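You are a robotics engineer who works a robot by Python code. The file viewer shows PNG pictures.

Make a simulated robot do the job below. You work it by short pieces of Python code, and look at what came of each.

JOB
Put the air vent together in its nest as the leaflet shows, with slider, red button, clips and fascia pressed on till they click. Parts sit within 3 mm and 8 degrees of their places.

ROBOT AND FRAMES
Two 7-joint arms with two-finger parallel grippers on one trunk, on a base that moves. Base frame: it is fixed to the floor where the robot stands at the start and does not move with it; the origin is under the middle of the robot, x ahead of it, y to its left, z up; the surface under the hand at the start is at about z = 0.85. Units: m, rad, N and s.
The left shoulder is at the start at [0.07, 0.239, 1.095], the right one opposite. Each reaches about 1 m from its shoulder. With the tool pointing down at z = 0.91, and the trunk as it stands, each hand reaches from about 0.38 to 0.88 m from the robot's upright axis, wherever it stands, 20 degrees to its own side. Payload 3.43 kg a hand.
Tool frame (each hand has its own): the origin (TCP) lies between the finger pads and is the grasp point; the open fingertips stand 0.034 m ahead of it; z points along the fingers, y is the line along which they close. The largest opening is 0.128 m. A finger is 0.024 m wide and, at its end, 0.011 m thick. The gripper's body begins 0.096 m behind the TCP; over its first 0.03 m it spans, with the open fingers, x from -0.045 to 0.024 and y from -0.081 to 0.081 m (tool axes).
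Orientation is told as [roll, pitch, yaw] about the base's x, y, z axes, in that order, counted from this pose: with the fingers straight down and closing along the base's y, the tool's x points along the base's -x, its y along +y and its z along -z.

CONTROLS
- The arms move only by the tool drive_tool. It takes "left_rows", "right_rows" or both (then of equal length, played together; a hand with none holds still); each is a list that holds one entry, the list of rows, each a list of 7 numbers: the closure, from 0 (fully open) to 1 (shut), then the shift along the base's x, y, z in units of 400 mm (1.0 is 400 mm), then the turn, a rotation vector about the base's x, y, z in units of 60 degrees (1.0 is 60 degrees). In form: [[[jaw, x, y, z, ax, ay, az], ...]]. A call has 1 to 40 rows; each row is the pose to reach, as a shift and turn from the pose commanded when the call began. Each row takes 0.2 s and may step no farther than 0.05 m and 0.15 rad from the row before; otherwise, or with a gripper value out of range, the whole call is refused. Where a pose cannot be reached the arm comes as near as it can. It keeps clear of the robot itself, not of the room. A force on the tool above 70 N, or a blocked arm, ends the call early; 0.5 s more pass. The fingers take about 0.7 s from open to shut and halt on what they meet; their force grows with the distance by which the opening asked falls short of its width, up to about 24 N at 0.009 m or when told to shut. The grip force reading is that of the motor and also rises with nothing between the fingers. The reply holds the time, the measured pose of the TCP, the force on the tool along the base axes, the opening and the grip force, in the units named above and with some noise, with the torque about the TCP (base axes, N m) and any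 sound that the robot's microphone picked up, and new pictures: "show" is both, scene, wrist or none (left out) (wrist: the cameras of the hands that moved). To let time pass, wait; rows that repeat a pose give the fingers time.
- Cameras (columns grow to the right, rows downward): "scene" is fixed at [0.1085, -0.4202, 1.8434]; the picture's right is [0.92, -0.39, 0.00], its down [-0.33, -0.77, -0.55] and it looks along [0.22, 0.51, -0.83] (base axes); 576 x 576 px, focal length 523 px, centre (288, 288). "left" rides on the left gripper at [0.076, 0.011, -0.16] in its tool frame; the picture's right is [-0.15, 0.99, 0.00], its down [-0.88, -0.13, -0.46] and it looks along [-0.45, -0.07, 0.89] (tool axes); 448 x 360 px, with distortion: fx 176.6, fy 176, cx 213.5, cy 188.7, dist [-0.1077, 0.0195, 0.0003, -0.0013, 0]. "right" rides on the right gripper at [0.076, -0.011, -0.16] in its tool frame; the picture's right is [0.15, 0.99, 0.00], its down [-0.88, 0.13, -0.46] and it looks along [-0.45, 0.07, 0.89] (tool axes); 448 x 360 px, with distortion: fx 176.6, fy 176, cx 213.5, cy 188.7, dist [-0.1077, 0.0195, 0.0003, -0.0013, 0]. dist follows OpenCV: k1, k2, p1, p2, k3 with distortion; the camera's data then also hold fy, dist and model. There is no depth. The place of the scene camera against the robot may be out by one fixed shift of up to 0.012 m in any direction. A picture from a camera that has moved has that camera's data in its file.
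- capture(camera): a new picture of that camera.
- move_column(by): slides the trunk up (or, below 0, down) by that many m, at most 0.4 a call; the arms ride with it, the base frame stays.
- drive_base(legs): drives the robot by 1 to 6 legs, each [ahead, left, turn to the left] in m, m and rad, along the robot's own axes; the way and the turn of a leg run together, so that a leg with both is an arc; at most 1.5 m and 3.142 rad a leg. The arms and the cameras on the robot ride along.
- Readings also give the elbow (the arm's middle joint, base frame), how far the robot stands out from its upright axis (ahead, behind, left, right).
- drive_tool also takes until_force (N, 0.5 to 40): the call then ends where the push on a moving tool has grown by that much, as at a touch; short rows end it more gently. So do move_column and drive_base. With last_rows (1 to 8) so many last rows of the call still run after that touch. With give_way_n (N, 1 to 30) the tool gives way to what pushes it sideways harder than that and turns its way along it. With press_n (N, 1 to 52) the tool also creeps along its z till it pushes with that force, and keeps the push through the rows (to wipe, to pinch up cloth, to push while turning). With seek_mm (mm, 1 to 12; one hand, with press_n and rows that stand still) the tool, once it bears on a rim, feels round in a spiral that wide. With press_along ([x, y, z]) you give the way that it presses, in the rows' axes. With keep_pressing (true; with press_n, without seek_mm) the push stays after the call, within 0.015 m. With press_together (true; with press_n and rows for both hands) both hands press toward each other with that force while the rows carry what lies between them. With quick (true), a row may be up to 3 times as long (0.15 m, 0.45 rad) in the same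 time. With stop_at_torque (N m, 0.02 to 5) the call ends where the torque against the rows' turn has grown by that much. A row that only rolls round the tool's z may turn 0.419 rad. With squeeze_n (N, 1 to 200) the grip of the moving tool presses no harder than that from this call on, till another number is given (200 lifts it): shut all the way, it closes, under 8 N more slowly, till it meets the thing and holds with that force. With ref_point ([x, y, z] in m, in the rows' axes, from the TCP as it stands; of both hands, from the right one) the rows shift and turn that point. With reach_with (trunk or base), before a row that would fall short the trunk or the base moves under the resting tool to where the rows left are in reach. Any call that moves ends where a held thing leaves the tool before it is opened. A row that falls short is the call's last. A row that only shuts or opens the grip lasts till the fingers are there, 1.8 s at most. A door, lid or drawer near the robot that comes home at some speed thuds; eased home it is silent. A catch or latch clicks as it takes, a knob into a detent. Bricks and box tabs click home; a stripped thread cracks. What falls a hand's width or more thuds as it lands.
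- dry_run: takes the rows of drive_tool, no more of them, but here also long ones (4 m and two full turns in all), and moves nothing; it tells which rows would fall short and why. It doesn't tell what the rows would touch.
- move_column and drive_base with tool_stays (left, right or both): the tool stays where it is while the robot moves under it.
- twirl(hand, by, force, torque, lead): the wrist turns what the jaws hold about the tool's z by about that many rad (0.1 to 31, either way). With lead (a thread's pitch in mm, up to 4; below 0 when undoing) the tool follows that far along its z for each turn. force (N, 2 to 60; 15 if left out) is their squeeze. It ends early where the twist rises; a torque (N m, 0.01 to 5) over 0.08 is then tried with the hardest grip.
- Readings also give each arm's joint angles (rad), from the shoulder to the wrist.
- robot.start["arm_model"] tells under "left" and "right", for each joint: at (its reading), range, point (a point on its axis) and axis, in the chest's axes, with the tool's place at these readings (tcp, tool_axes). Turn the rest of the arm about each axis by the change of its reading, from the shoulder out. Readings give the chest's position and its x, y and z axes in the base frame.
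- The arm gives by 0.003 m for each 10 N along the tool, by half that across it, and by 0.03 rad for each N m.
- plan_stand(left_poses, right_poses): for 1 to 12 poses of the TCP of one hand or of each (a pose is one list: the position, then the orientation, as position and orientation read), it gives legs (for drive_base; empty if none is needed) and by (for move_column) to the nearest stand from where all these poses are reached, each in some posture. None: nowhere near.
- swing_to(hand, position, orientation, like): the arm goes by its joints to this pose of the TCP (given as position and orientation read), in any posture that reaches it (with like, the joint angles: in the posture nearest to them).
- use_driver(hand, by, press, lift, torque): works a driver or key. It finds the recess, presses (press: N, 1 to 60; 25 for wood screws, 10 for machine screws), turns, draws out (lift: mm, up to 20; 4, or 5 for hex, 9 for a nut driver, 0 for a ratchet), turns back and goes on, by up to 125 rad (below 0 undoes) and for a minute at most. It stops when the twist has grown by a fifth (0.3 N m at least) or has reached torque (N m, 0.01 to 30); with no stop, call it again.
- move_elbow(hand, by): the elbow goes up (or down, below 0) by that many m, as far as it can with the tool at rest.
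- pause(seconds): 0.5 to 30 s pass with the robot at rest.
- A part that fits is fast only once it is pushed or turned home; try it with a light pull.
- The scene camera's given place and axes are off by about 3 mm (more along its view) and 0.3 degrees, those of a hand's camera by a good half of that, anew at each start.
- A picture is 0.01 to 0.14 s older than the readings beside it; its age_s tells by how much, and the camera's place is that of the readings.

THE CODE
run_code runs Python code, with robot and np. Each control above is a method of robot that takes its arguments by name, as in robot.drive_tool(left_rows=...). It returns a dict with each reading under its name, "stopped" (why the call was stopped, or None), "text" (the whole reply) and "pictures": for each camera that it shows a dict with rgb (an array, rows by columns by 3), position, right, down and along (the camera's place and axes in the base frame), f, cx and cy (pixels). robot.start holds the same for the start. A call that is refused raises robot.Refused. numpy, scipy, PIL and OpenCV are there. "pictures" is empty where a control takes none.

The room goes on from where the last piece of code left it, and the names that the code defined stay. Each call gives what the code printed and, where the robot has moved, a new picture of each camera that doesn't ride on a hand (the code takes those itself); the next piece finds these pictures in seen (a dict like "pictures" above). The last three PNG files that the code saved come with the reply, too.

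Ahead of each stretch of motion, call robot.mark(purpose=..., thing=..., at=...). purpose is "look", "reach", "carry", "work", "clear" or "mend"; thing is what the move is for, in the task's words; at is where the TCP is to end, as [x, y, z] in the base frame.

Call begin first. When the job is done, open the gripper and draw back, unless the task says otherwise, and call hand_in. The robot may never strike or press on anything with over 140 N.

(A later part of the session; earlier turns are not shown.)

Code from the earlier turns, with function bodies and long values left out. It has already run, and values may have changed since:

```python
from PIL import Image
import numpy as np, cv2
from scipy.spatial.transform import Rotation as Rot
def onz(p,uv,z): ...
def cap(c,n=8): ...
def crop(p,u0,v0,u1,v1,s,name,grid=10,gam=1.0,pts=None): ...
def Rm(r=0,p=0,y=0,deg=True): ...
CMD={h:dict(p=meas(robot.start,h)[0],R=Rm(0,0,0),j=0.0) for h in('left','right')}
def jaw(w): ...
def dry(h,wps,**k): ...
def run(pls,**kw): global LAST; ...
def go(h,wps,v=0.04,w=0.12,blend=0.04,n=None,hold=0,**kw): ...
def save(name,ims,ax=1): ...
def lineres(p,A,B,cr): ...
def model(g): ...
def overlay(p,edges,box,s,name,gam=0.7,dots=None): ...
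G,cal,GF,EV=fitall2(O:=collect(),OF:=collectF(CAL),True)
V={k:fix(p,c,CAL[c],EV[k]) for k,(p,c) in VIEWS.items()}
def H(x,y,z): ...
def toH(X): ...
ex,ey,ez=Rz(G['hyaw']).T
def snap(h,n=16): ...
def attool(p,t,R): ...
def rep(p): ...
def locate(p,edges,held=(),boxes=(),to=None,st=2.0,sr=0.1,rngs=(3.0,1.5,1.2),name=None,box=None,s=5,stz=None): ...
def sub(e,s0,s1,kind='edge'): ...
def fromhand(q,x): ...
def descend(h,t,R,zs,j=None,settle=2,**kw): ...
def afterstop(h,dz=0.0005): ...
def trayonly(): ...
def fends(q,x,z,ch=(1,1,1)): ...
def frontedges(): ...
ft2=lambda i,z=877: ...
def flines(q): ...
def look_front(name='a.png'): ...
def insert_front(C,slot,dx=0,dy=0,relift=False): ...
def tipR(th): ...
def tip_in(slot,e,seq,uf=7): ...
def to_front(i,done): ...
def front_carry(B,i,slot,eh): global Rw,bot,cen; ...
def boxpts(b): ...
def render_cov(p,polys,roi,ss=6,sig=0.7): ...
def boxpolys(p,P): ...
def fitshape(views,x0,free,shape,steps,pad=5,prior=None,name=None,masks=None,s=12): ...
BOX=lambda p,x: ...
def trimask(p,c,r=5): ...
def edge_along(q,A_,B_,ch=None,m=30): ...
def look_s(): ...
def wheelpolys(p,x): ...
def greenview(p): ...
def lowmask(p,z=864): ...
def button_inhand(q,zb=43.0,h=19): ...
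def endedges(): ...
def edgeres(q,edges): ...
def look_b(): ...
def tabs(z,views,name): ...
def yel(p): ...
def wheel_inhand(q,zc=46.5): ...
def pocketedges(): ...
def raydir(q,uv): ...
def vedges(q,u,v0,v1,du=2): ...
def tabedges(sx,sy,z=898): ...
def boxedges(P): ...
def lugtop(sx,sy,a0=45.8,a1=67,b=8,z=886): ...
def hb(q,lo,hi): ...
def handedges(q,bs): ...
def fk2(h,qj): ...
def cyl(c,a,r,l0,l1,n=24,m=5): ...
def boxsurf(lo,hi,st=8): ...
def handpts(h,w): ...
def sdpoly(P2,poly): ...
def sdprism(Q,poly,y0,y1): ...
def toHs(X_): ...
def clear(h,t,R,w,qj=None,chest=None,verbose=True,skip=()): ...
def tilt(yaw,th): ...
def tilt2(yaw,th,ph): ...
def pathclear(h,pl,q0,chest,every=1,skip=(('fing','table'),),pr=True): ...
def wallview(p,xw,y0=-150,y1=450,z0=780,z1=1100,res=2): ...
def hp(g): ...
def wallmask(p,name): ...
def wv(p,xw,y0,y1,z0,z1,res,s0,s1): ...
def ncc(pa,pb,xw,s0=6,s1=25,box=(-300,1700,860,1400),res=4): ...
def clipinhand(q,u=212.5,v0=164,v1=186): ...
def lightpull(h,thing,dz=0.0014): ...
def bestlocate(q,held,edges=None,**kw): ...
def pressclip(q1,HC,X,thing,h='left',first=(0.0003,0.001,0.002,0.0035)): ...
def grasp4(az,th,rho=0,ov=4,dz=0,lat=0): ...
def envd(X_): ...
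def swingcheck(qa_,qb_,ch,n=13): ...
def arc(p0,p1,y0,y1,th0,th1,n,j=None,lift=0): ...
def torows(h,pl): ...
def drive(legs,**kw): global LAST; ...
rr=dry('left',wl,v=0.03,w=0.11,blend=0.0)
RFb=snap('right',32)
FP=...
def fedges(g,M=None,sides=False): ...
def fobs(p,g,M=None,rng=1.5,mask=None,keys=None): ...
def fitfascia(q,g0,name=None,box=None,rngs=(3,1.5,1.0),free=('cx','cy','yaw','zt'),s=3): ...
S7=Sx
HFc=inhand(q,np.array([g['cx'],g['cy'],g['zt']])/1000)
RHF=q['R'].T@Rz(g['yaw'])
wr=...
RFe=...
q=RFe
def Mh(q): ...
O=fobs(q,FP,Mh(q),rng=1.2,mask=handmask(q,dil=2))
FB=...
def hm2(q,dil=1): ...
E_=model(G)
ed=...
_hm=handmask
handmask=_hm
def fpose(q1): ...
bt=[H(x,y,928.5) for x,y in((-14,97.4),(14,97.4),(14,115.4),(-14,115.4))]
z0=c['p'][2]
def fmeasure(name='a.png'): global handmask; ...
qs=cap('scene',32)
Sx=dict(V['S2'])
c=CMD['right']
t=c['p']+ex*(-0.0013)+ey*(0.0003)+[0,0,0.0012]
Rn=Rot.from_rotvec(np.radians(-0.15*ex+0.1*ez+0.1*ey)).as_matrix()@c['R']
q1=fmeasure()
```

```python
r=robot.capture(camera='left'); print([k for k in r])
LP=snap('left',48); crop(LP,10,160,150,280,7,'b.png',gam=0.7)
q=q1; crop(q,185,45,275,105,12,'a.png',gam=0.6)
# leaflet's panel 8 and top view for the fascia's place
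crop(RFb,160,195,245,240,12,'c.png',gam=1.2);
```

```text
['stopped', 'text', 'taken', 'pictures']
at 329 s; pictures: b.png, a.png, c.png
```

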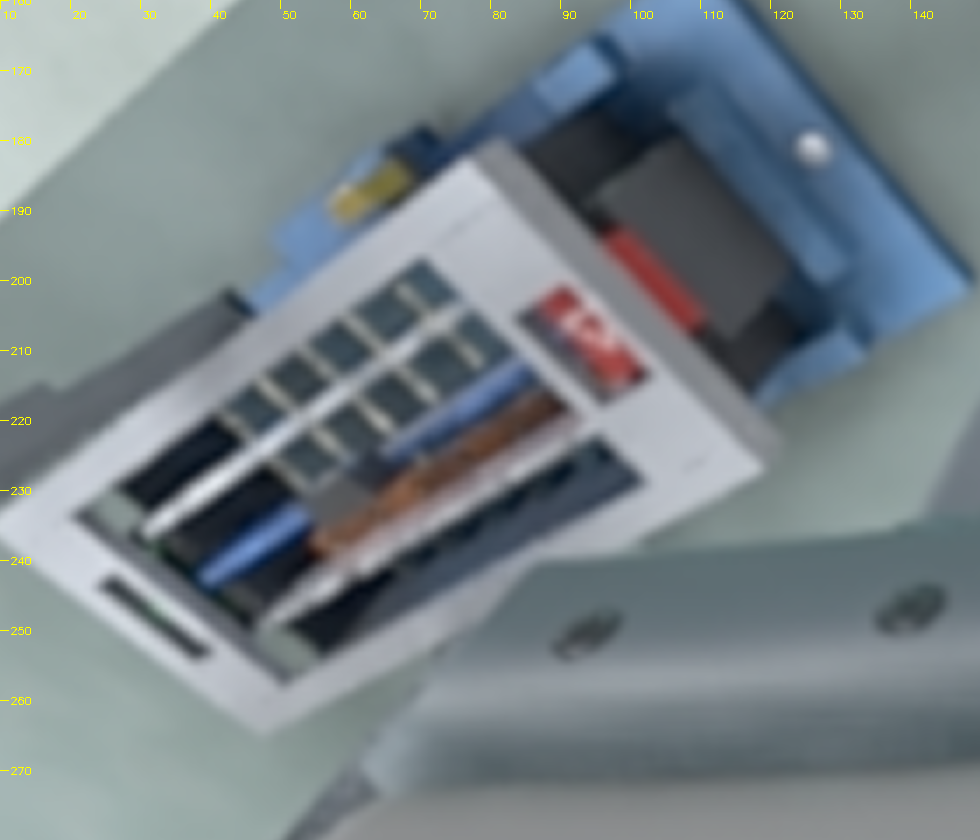

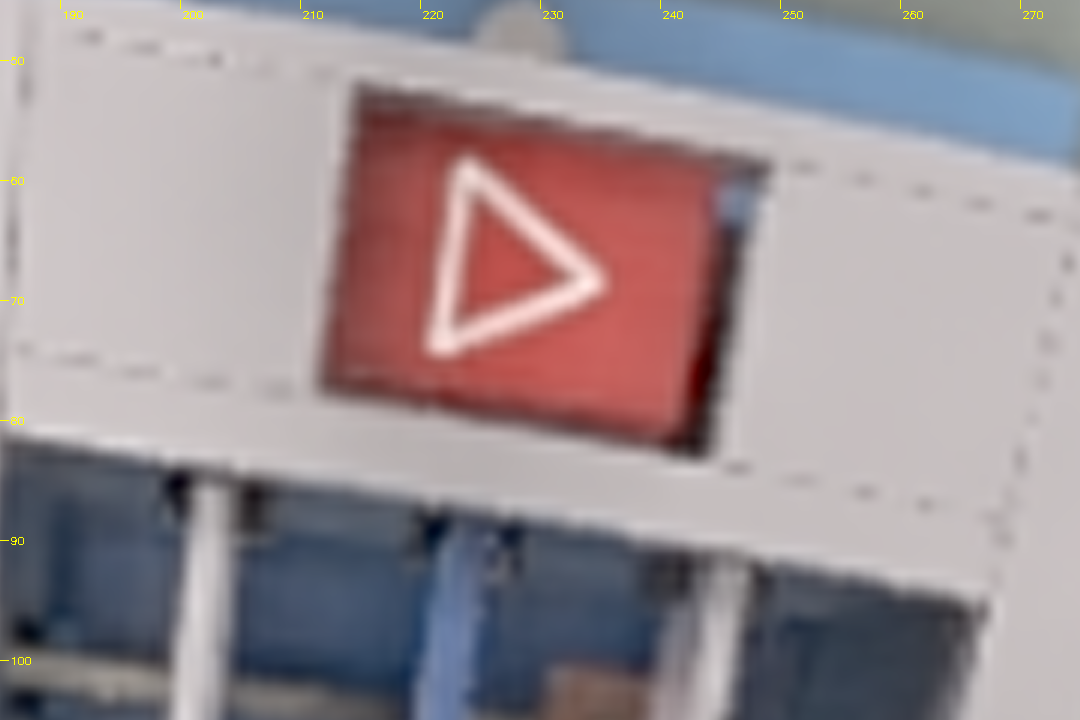

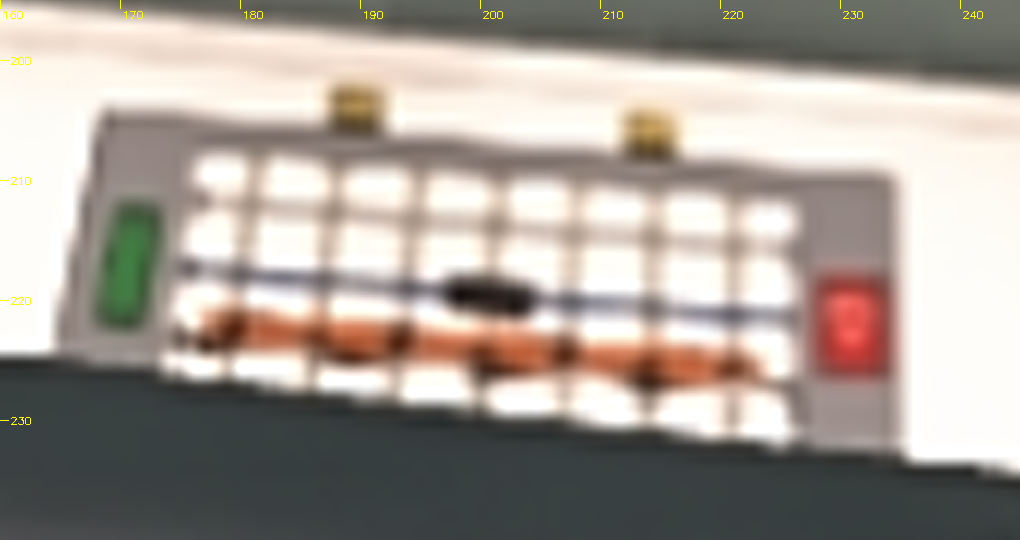

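```python
c=CMD['right']; t=c['p']+ex*(-0.0003)+ey*(0.0016); Rn=Rot.from_rotvec(np.radians(0.2*ex+0.15*ez+0.1*ey)).as_matrix()@c['R']; z0=c['p'][2]
robot.mark(purpose='carry',thing='fascia',at=[float(x) for x in t-[0,0,0.011]])
r=descend('right',t,Rn,list(z0-np.array([0.0,0.0005,0.0015,0.0028,0.004,0.004,0.004])),settle=2); print(r.get('right_mean force'))
q1=fmeasure()
qs=cap('scene',32); Sx=dict(V['S2']); Sx['rgb']=qs['rgb']; Sx['rgbf']=qs['rgbf']; crop(Sx,240,285,335,365,10,'c.png',gam=0.8);
```

```text
right p [0.3109 0.1405 0.9553] rpy [  0.2   0.1 -83.1] err mm [1.5 0.5 0.8] F [-0.1, -0.1, 0.2] M [-0.02, 0.02, -0.01] w 0.0995 g 23.7 elb [0.4002, -0.1876, 1.2345]
   None ['clock: 330.7', "right joints allow a turn about the tool's z of: [3.665, -3.316]"]
[0.03, -0.12, -0.67]
tool [311.2 140.4 955.2] [  0.21   0.01 -83.02] minus cmd [1.8 0.4 0.7] [-0.18 -0.61 -0.18]
{'oN': -0.11, 'oL': -0.0, 'oR': -0.09, 'rF': 0.09}
locate: shift [-0.04 -1.03  0.33] turn [-0.29 -0.01 -0.02] sd [0.12 0.29 0.32] edge res [-0.1, 0.0, 0.2, 0.2, -0.1, -0.1, -0.1, -0.5, 0.6, -0.0, 0.2, -0.1, 0.0]
tool [312.  140.1 955.6] [  0.18  -0.28 -83.05] minus cmd [2.6 0.1 1.1] [-0.47 -0.63 -0.2 ]
fascia centre [ -0.77  -0.33 929.78] button end [ -1.16 105.67 929.34] wheel end [  -0.39 -106.32  930.23] sides z 929.99 929.57
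at 331 s; pictures: scene, a.png, b.png, c.png
```

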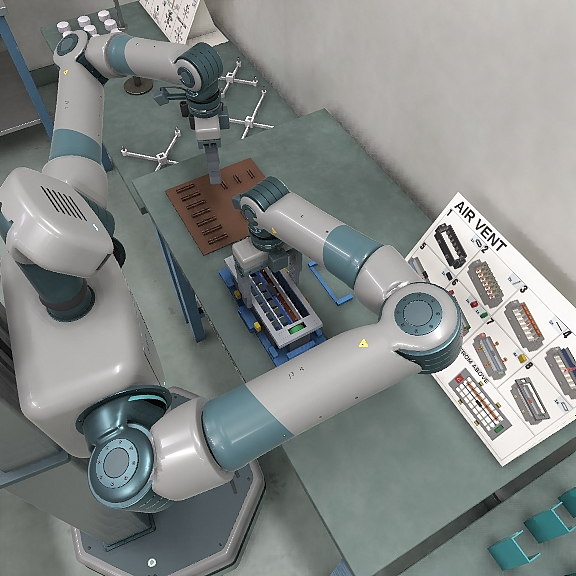

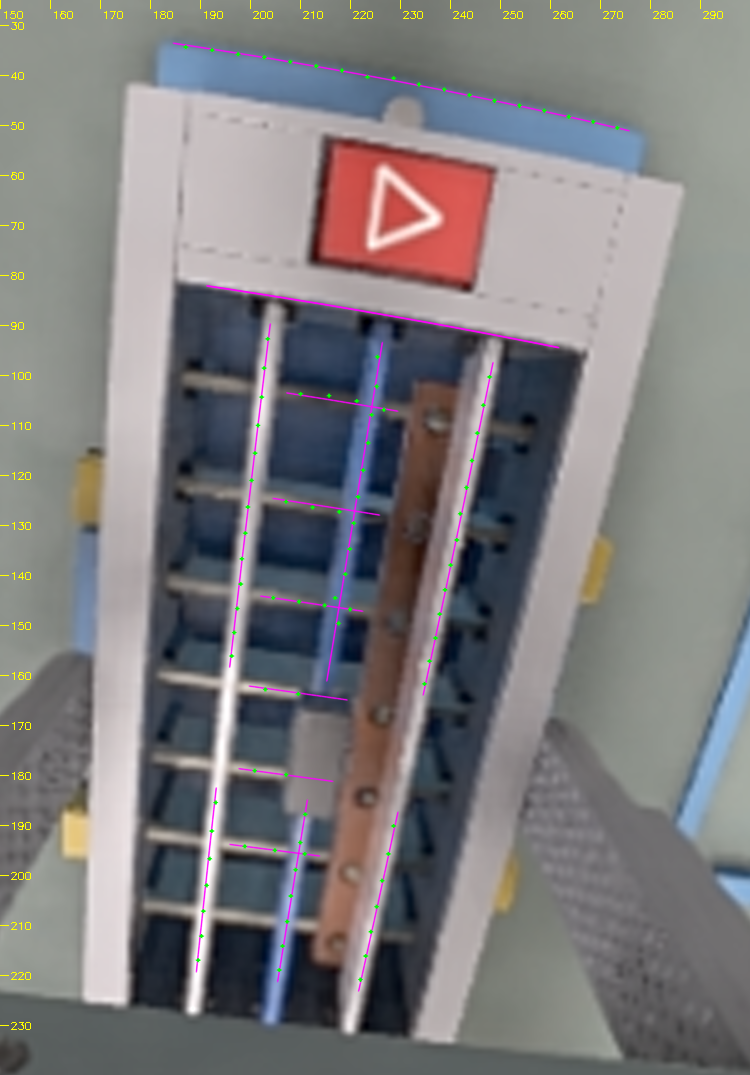

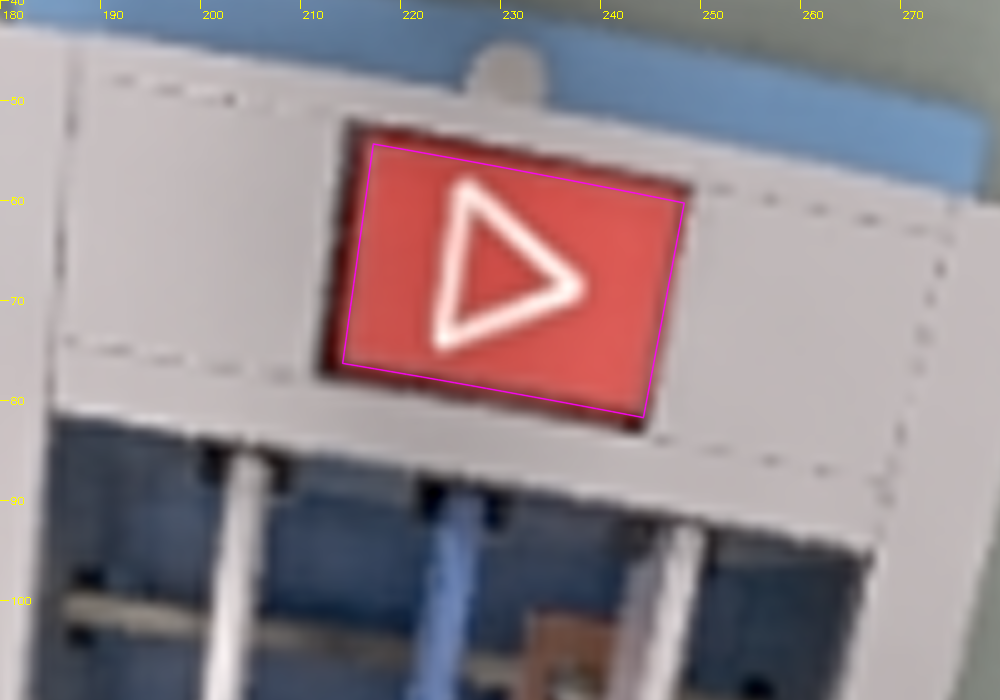

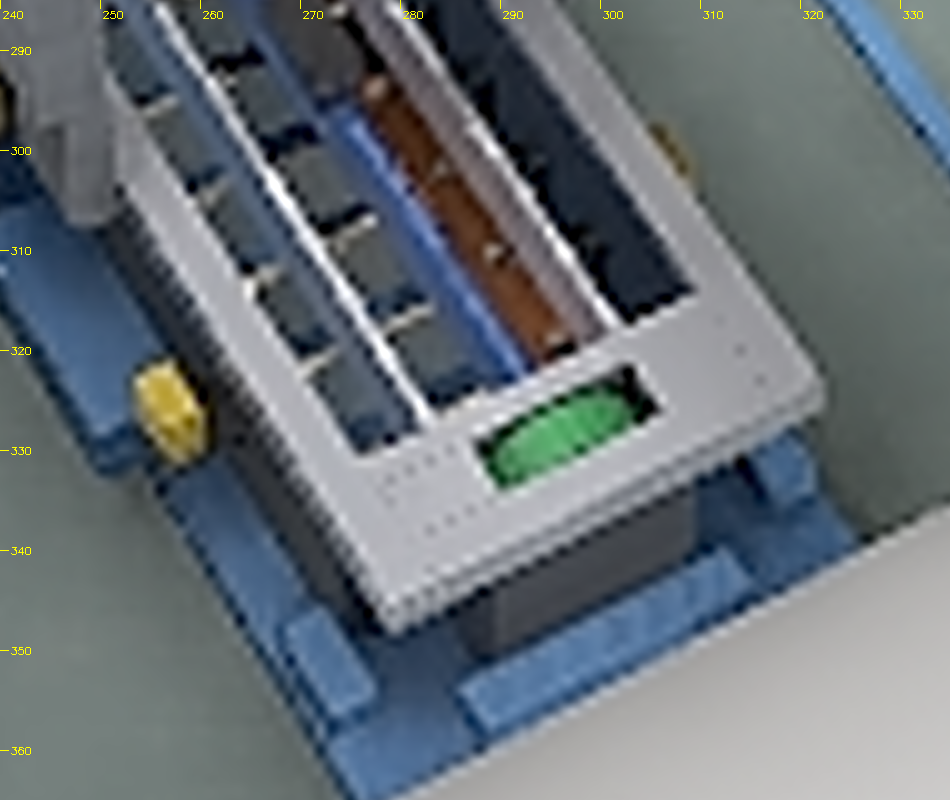

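```python
c=CMD['right']; t=c['p']+ex*0.0006; Rn=Rot.from_rotvec(np.radians(0.1*ex-0.15*ez+0.1*ey)).as_matrix()@c['R']; z0=c['p'][2]
robot.mark(purpose='work',thing='fascia',at=[float(x) for x in t-[0,0,0.007]])
r=descend('right',t,Rn,list(z0-np.array([0.0003,0.0008,0.0017,0.0027,0.0037,0.0047,0.0057,0.0067,0.0077,0.0087,0.0097,0.0107,0.0117,0.0127])),settle=2,until_force=12); afterstop('right',dz=0.001)
q1=fmeasure()
qs=cap('scene',32); Sx=dict(V['S2']); Sx['rgb']=qs['rgb']; Sx['rgbf']=qs['rgbf']; crop(Sx,240,285,335,365,10,'c.png',gam=0.8);
```

```text
right p [0.3122 0.1408 0.9502] rpy [  0.2   0.2 -83.2] err mm [2.2 0.7 8.4] F [-1.2, -1.0, -0.3] M [0.01, -0.03, -0.06] w 0.0995 g 24.1 elb [0.3986, -0.1847, 1.2322]
   stopped in row 14 (right hand): the force on the tool changed by as much as was asked; the commanded pose now lies on the row's line, as far along as the tool got ['clock: 333.9', "right joints allow a turn about the tool's z of: [3.665, -3.316]", 'heard: snap', "stopped in row 14 (right hand): the force on the tool changed by as much as was asked; the commanded pose now lies on the row's line, as far along as the tool got"]
tool [312.  140.6 950.3] [  0.16   0.09 -83.1 ] minus cmd [2.  0.6 1.1] [-0.2  -0.67 -0.11]
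{'oN': 0.13, 'oL': 0.01, 'oR': -0.05, 'rF': -0.06}
locate: shift [-0.44 -0.14 -0.52] turn [-0.42 -0.02  0.03] sd [0.11 0.26 0.29] edge res [-0.1, -0.0, 0.1, 0.2, -0.1, -0.2, -0.1, -0.2, 0.3, -0.1, 0.2, -0.0, -0.0]
tool [312.5 141.2 949.8] [  0.13  -0.33 -83.07] minus cmd [2.5 1.1 0.6] [-0.62 -0.69 -0.07]
fascia centre [ -0.23   0.67 924.02] button end [ -0.58 106.67 923.47] wheel end [   0.12 -105.33  924.56] sides z 924.18 923.85
at 334 s; pictures: scene, a.png, b.png, c.png
```

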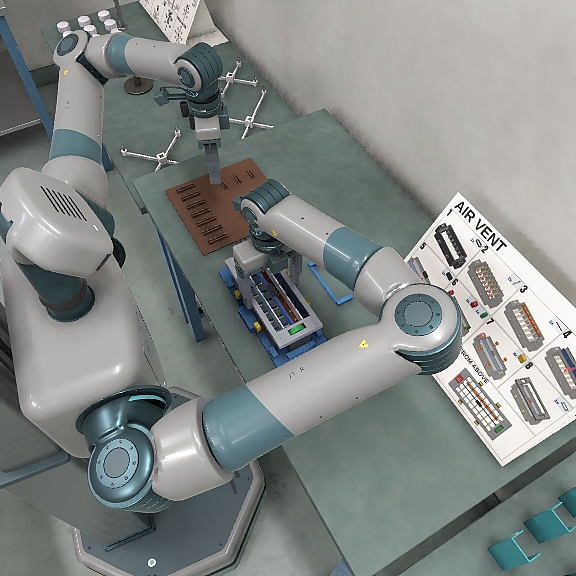

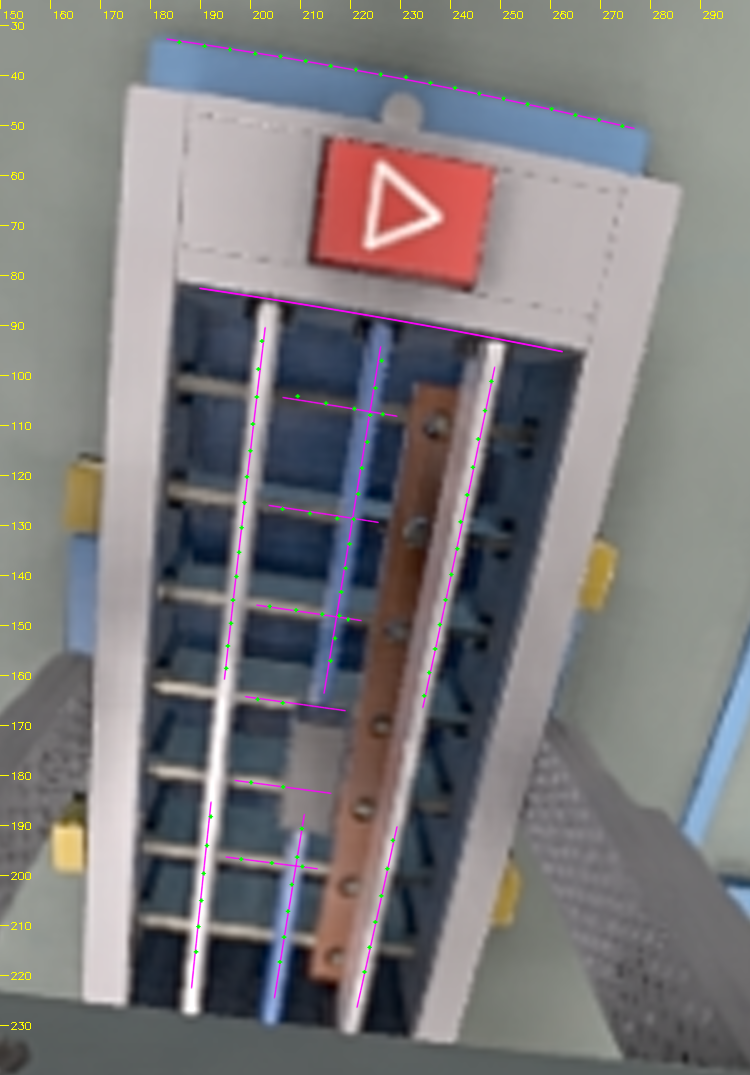

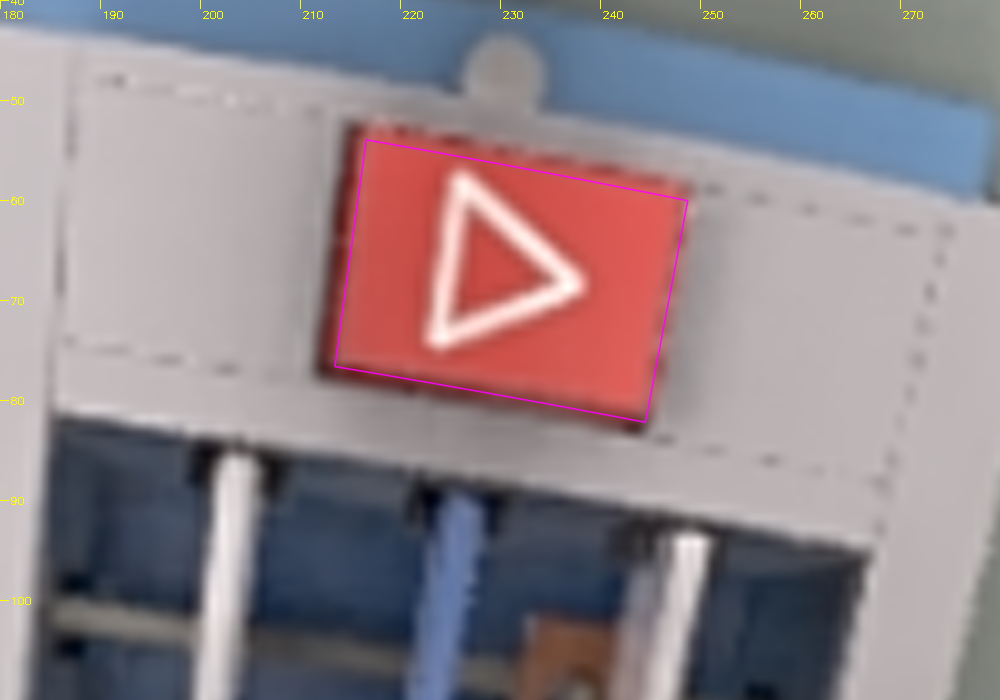

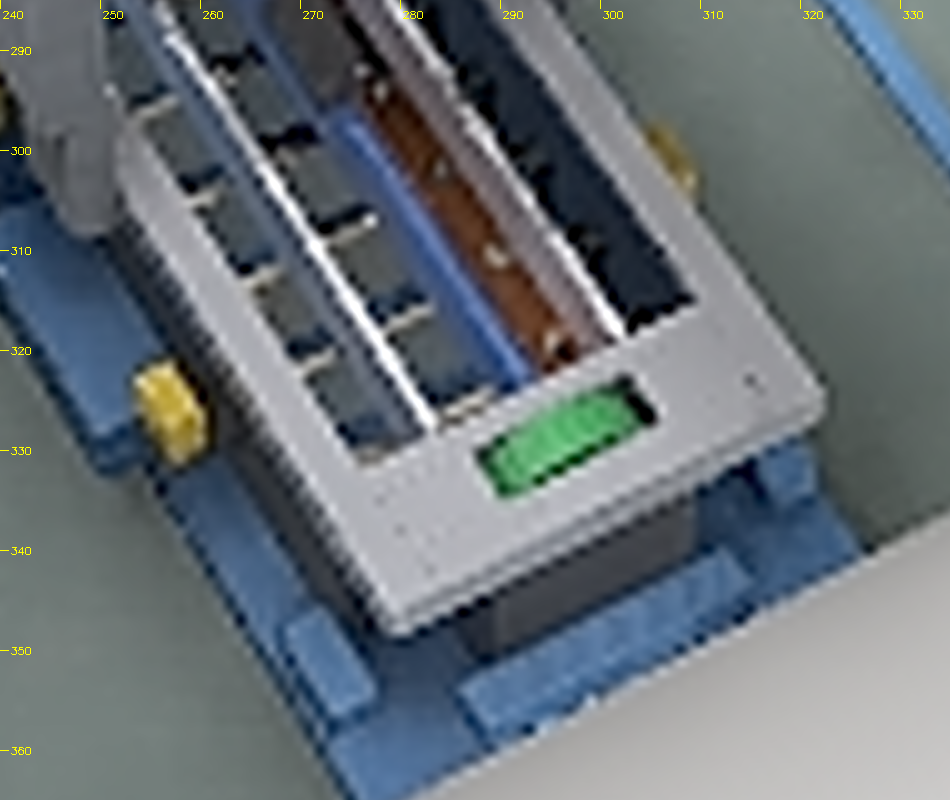

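```python
qA=snap('right',24)
lightpull('right','fascia',0.003)
qB=snap('right',24); rep(qB)
def shift(a,b,box):
    x0,y0,x1,y1=box; A_=a['rgbf'].mean(2).astype(np.float32); B_=b['rgbf'].mean(2).astype(np.float32); m=np.zeros(A_.shape,np.uint8); m[y0:y1,x0:x1]=1
    W=np.eye(2,3,dtype=np.float32); cc,W=cv2.findTransformECC(A_,B_,W,cv2.MOTION_TRANSLATION,(3,100,1e-6),m,1); return W[:,2].round(2),round(cc,3)
for nm,box in dict(button=(218,56,243,80),vanes_far=(185,180,232,222),clip=(158,186,166,202),nest_end=(175,28,282,40),fascia=(172,40,215,85),bracket=(280,120,330,210)).items(): print(nm,shift(qA,qB,box))
save('a.png',[crop(qA,150,25,300,240,3.6,None,gam=.8),crop(qB,150,25,300,240,3.6,None,gam=.8)])
```

```text
right p [0.3106 0.1398 0.9518] rpy [  0.1   0.3 -83.1] err mm [ 0.6 -0.3 -0.4] F [-0.1, 0.7, -5.3] M [0.04, 0.05, -0.02] w 0.0995 g 24.0 elb [0.3981, -0.1862, 1.2278]
   None ['clock: 334.9', "right joints allow a turn about the tool's z of: [3.665, -3.316]"]
pull [-0.34, 0.97, -5.01]
tool [310.8 139.8 951.6] [  0.01   0.25 -83.15] minus cmd [ 0.8 -0.3 -0.6] [-0.06 -0.5  -0.16]
button (array([0.01, 0.03], dtype=float32), 0.999)
vanes_far (array([-0.02,  0.02], dtype=float32), 0.997)
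clip (array([0.02, 0.05], dtype=float32), 0.998)
nest_end (array([0.12, 0.59], dtype=float32), 0.993)
fascia (array([0.02, 0.03], dtype=float32), 0.998)
bracket (array([-0.44, -0.4 ], dtype=float32), 0.988)
at 335 s; pictures: scene, a.png
```

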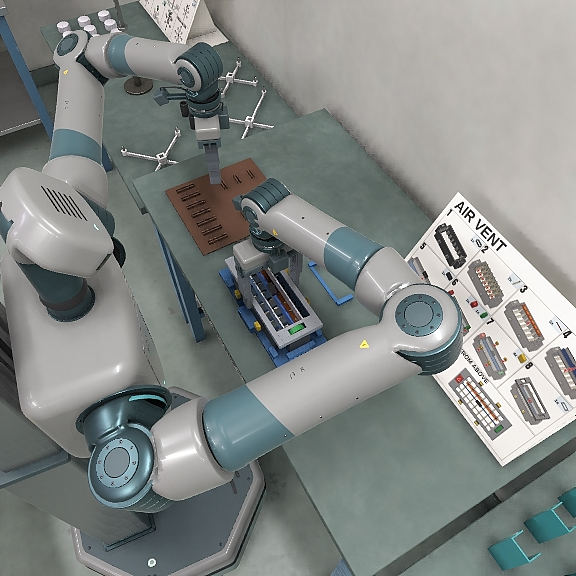

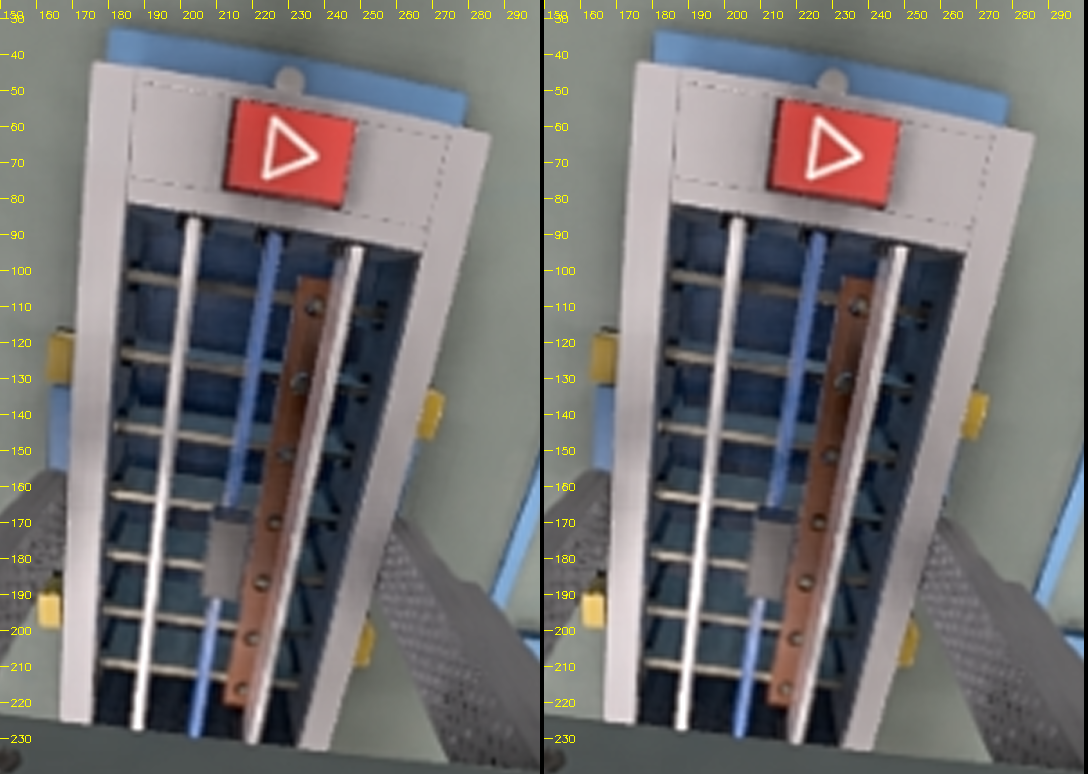

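```python
c=CMD['right']; z0=c['p'][2]
r=descend('right',c['p'].copy(),c['R'],list(z0-np.array([0.0015,0.003,0.004,0.005,0.006,0.007,0.008])),until_force=12); afterstop('right',dz=0.001)
c=CMD['right']; p0=c['p'].copy()
robot.mark(purpose='clear',thing='fascia',at=[float(x) for x in p0+[0,0,0.1]])
r=run({'right':[(p0,c['R'],jaw(0.108)),(p0,c['R'],jaw(0.118)),(p0+[0,0,0.002],c['R'],jaw(0.125))]+[(p0+[0,0,dz],c['R'],0.0) for dz in(0.015,0.04,0.065,0.085,0.095)]})
q=snap('right',32); rep(q); RFin=q
crop(q,165,50,290,235,6,'a.png',gam=0.75)
LP=snap('left',32); crop(LP,10,150,160,280,7,'b.png',gam=0.7)
qs=cap('scene',32); Sx=dict(V['S2']); Sx['rgb']=qs['rgb']; Sx['rgbf']=qs['rgbf']; crop(Sx,210,235,340,380,7,'c.png',gam=0.8);
```

```text
right p [0.3109 0.1397 0.9495] rpy [  0.2   0.2 -83.1] err mm [ 0.9 -0.4  5.3] F [2.0, 0.2, 9.7] M [-0.27, -0.32, -0.1] w 0.0995 g 23.9 elb [0.4004, -0.1859, 1.2296]
   None ['clock: 336.4', "right joints allow a turn about the tool's z of: [3.665, -3.316]"]
right p [0.3114 0.1388 1.0377] rpy [  0.1   0.2 -83. ] err mm [ 1.4 -1.3 -1.5] F [0.0, 0.0, 0.1] M [0.01, -0.01, 0.0] w 0.1255 g 0.0 elb [0.3815, -0.1913, 1.277]
   None ['clock: 339.5', "right joints allow a turn about the tool's z of: [4.014, -3.316]"]
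tool [ 311.3  139.  1038.2] [  0.01   0.07 -83.06] minus cmd [ 1.3 -1.1 -1. ] [-0.23 -0.53 -0.07]
at 339 s; pictures: scene, a.png, b.png, c.png
```

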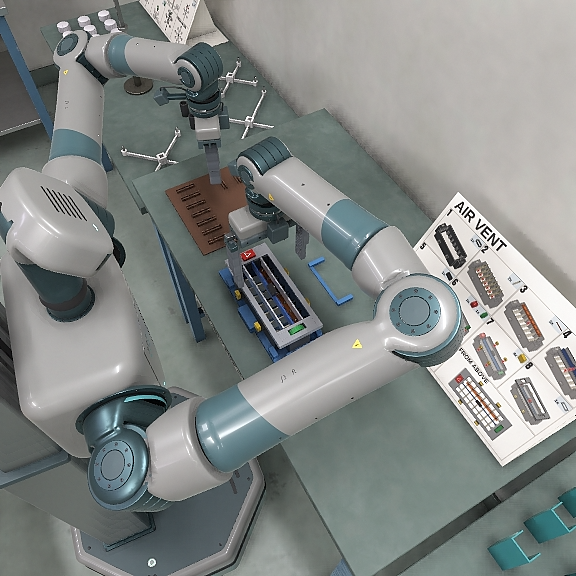

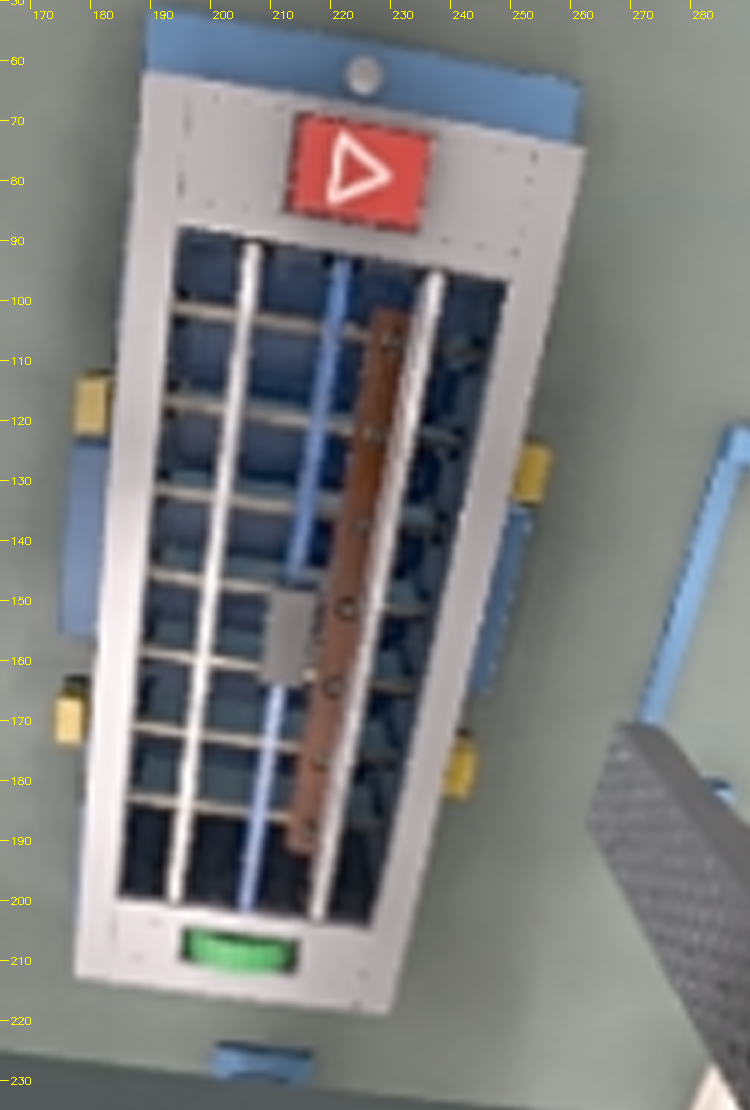

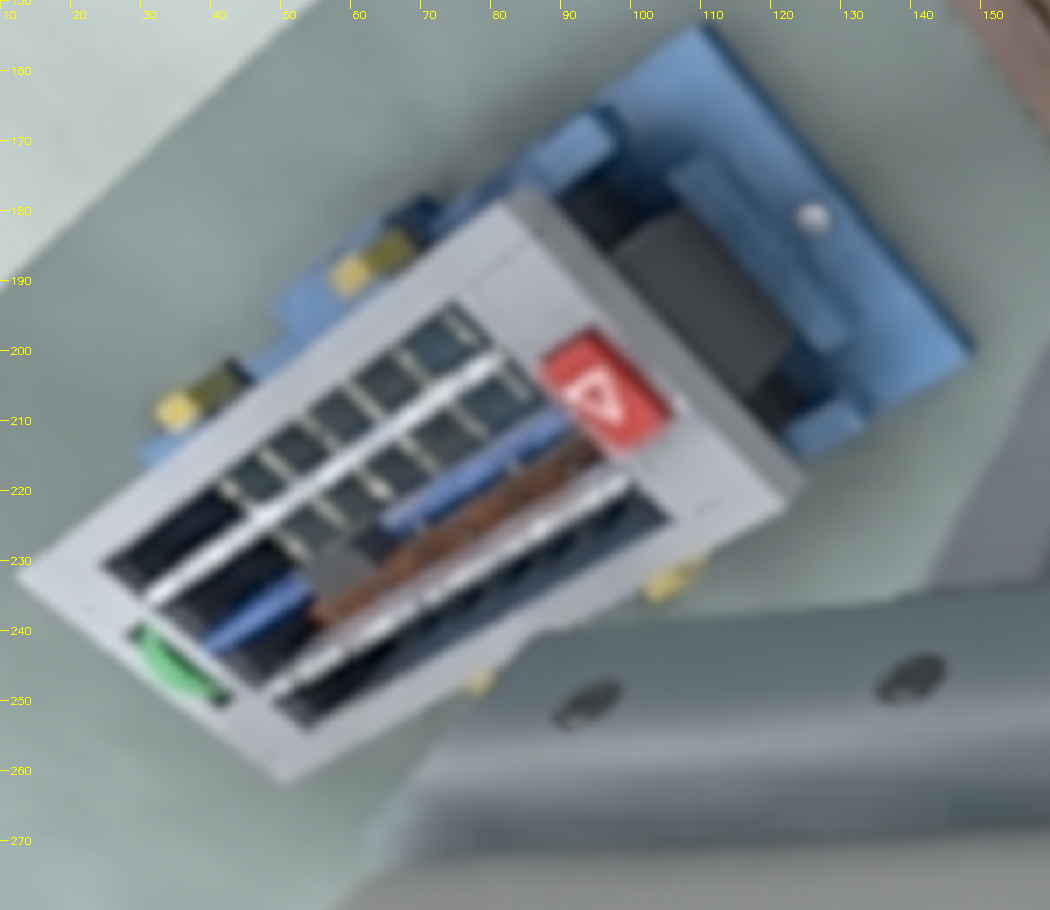

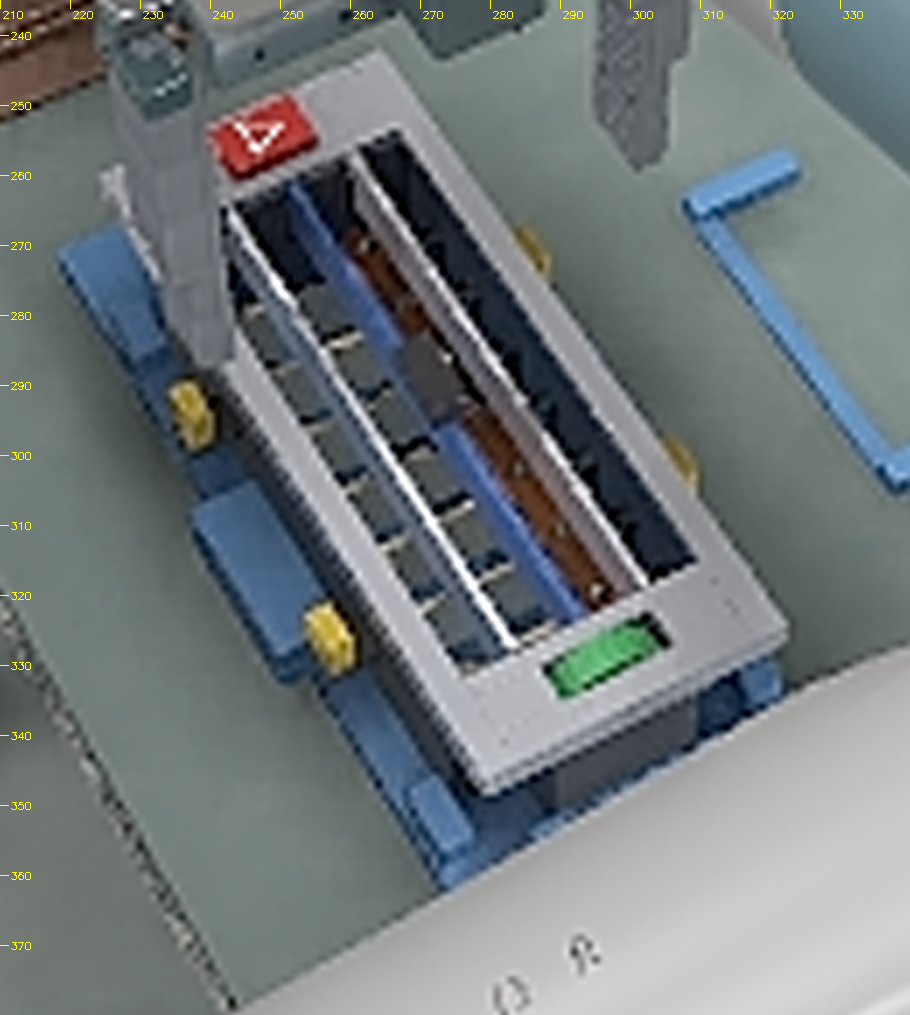

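```python
g0=dict(FP); g0.update(cx=G['hx'],cy=G['hy'],yaw=G['hyaw']-90,zt=923.8)
g=fitfascia(RFin,g0); print('fascia in housing frame',toH(np.array([g['cx'],g['cy'],g['zt']])/1000).round(1),'yaw off',round(g['yaw']-g0['yaw'],2))
for nm,box in dict(clipNR=(252,320,262,332),slider=(266,282,277,296),button=(243,251,253,258),wheel=(291,325,301,333)).items(): print(nm,shift(S7,Sx,box))
c=CMD['right']; tE=np.array([0.36,-0.26,1.06])
robot.mark(purpose='clear',thing='air vent',at=[float(x) for x in tE])
wr=[(tE,Rm(0,0,-20),0.0)]; rr=dry('right',wr)
if 'every row is in reach' in rr['text']: r=go('right',wr,v=0.04,w=0.12)
qs=cap('scene',32); Sx=dict(V['S2']); Sx['rgb']=qs['rgb']; Sx['rgbf']=qs['rgbf']; crop(Sx,210,235,340,380,7,'c.png',gam=0.8)
save('b.png',[V['S']['rgb'],qs['rgb']])
for nm,box in dict(leaflet=(440,195,520,300),tray=(165,185,215,256),holder=(318,372,350,400),bracket=(305,255,355,307),nest=(275,352,333,376),neigh=(490,490,576,576),neigh2=(50,0,125,65)).items():
    try: print(nm,shift(V['S'],Sx,box))
    except Exception as e: print(nm,'?')
q=snap('right',24); Image.fromarray(cv2.resize(q['rgb'],None,fx=2.4,fy=2.4,interpolation=cv2.INTER_CUBIC)).save('a.png')
```

```text
{'cx': 311.81, 'cy': 139.09, 'yaw': -83.11, 'zt': 924.25} {'oN': -0.1, 'oL': -0.0, 'oF': 0.1, 'oR': 0.0, 'iN': 0.2, 'iL': 0.0, 'iF': 0.0, 'iR': -0.0, 'rN': -0.2, 'rL': -0.1, 'rF': -0.2, 'rR': -0.2, 'wN': -0.2, 'wL': -0.1, 'wF': -0.3, 'wR': -0.1}
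fascia in housing frame [ -1.2  -0.9 924.3] yaw off 0.25
clipNR (array([0.02, 0.09], dtype=float32), 0.945)
slider (array([-0.81, -0.49], dtype=float32), 0.328)
button (array([ 0.1 , -0.03], dtype=float32), 0.915)
Traceback (most recent call last):
  File "code162", line 3, in <module>
    for nm,box in dict(clipNR=(252,320,262,332),slider=(266,282,277,296),button=(243,251,253,258),wheel=(291,325,301,333)).items(): print(nm,shift(S7,Sx,box))
                                                                                                                                             ~~~~~^^^^^^^^^^^
  File "code160", line 6, in shift
    W=np.eye(2,3,dtype=np.float32); cc,W=cv2.findTransformECC(A_,B_,W,cv2.MOTION_TRANSLATION,(3,100,1e-6),m,1); return W[:,2].round(2),round(cc,3)
                                         ~~~~~~~~~~~~~~~~~~~~^^^^^^^^^^^^^^^^^^^^^^^^^^^^^^^^^^^^^^^^^^^^^^^^^
cv2.error: OpenCV(4.12.0) /io/opencv/modules/video/src/ecc.cpp:589: error: (-7:Iterations do not converge) The algorithm stopped before its convergence. The correlation is going to be minimized. Images may be uncorrelated or non-overlapped in function 'findTransformECC'
at 339 s; pictures: none, as the robot has not moved
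```

```python
c=CMD['right']; tE=np.array([0.36,-0.26,1.06])
robot.mark(purpose='clear',thing='air vent',at=[float(x) for x in tE])
wr=[(tE,Rm(0,0,-20),0.0)]; rr=dry('right',wr)
if 'every row is in reach' in rr['text']: r=go('right',wr,v=0.04,w=0.12)
qs=cap('scene',32); Sx=dict(V['S2']); Sx['rgb']=qs['rgb']; Sx['rgbf']=qs['rgbf']
save('c.png',[crop(S7,210,235,340,380,5,None,gam=0.8),crop(Sx,210,235,340,380,5,None,gam=0.8)])
save('b.png',[V['S']['rgb'],qs['rgb']])
for ref,bs in((V['S'],dict(leaflet=(440,195,520,300),tray=(165,185,200,256),bracket=(305,255,355,307),nest=(275,352,333,376),neigh=(510,490,576,576),neigh2=(100,60,280,90))),(S7,dict(clipNR=(252,320,262,332),clipNL=(233,289,241,299),slider=(266,282,277,296),button=(243,251,253,258),holder=(318,372,350,400)))):
  for nm,box in bs.items():
    try: print(nm,shift(ref,Sx,box))
    except Exception as e: print(nm,'?')
E_=model(G)
sl=[H(x,y,935) for x,y in((-6,-12),(6,-12),(6,12),(-6,12))]
overlay(RFin,[(sl[i],sl[(i+1)%4]) for i in range(4)]+[(H(x,-88,923),H(x,88,923)) for x in(-22,0,22)]+[(H(-35,y,891.5),H(10,y,891.5)) for y in np.arange(-72,73,24)],np.array([170,80,265,215]),8,'a.png');
```

```text
12 rows: every row is in reach
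right p [ 0.3636 -0.2591  1.0603] rpy [  0.3   0.3 -20.3] err mm [3.6 0.9 0.3] F [-0.3, -0.9, 0.1] M [0.03, 0.0, 0.02] w 0.1255 g 0.1 elb [0.2008, -0.5369, 1.1763]
   None ['clock: 343.1', "right joints allow a turn about the tool's z of: [4.712, -1.396]"]
leaflet (array([ 0.01, -0.01], dtype=float32), 0.995)
tray (array([2.01, 3.72], dtype=float32), 0.226)
bracket ?
nest (array([0.05, 0.01], dtype=float32), 0.874)
neigh (array([0.07, 0.  ], dtype=float32), 0.979)
neigh2 ?
clipNR (array([-0.03,  0.05], dtype=float32), 0.96)
clipNL (array([ 0.13, -0.14], dtype=float32), 0.91)
slider (array([ 0.02, -0.01], dtype=float32), 0.85)
button (array([ 0.19, -0.09], dtype=float32), 0.926)
holder (array([0.03, 0.04], dtype=float32), 0.935)
at 343 s; pictures: scene, c.png, b.png, a.png
```

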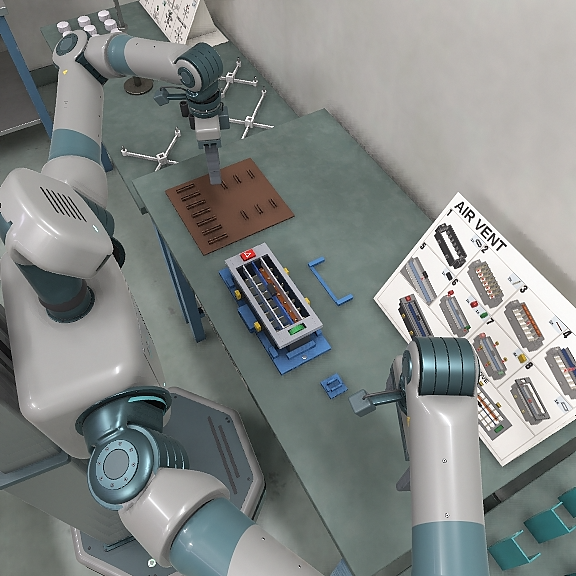

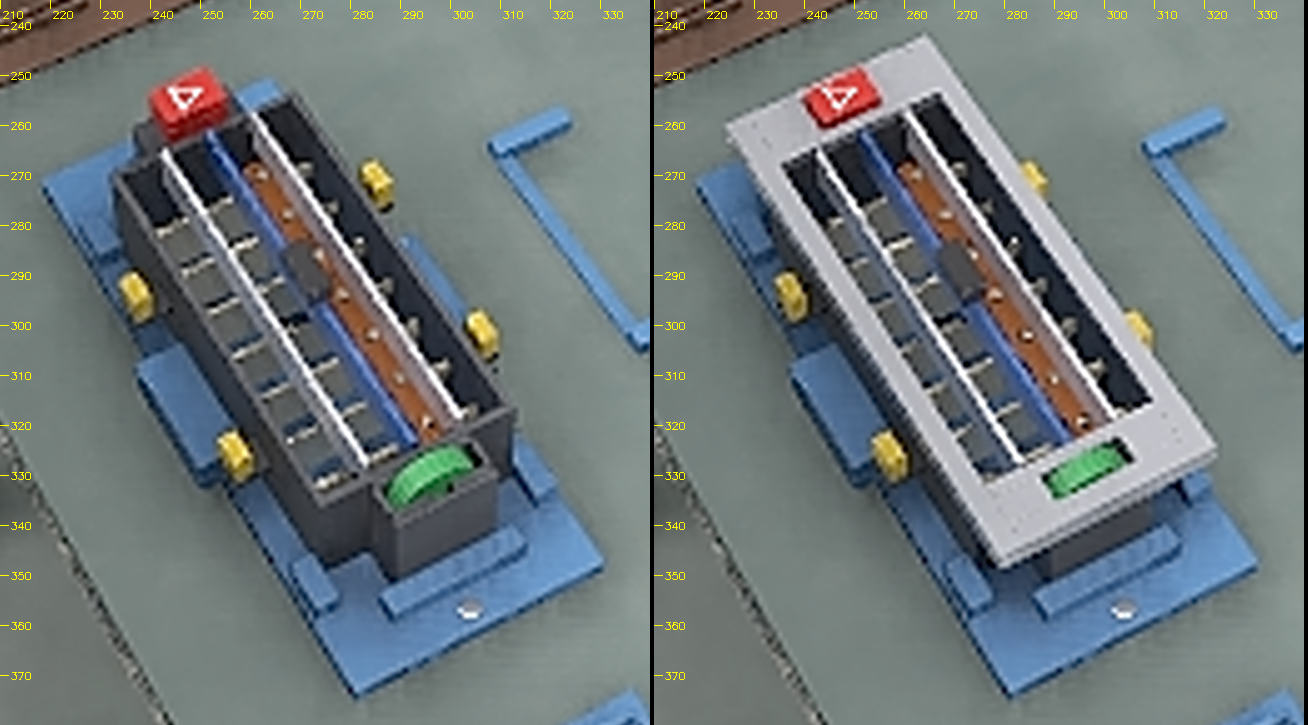

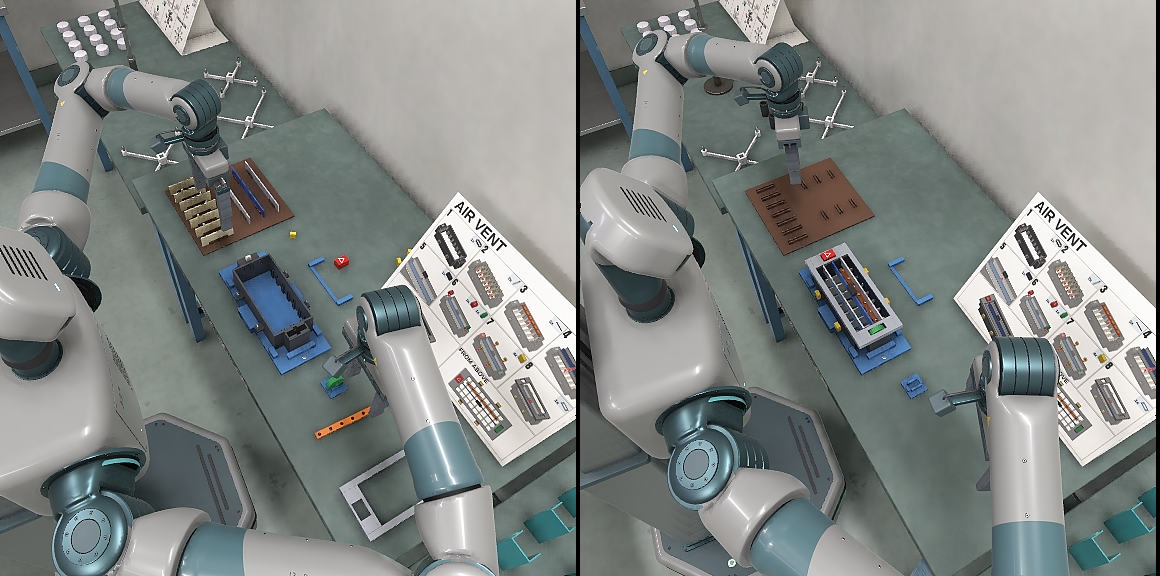

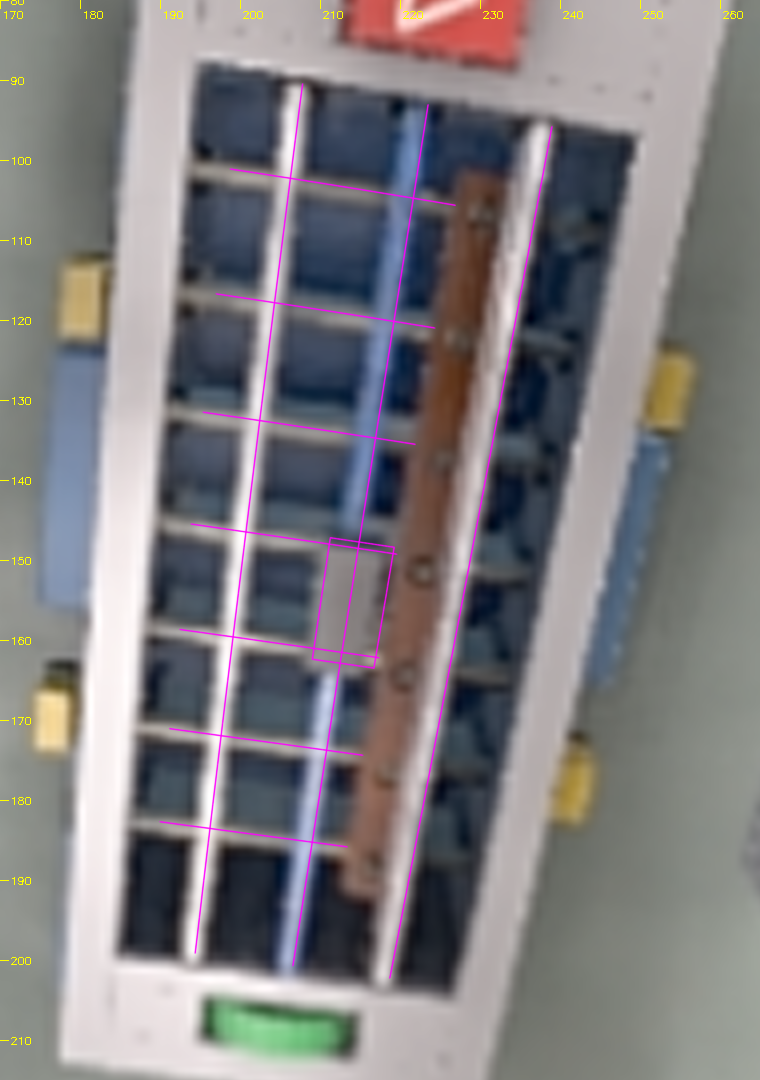

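Request:
hand_in()

```text
Handed in.
```

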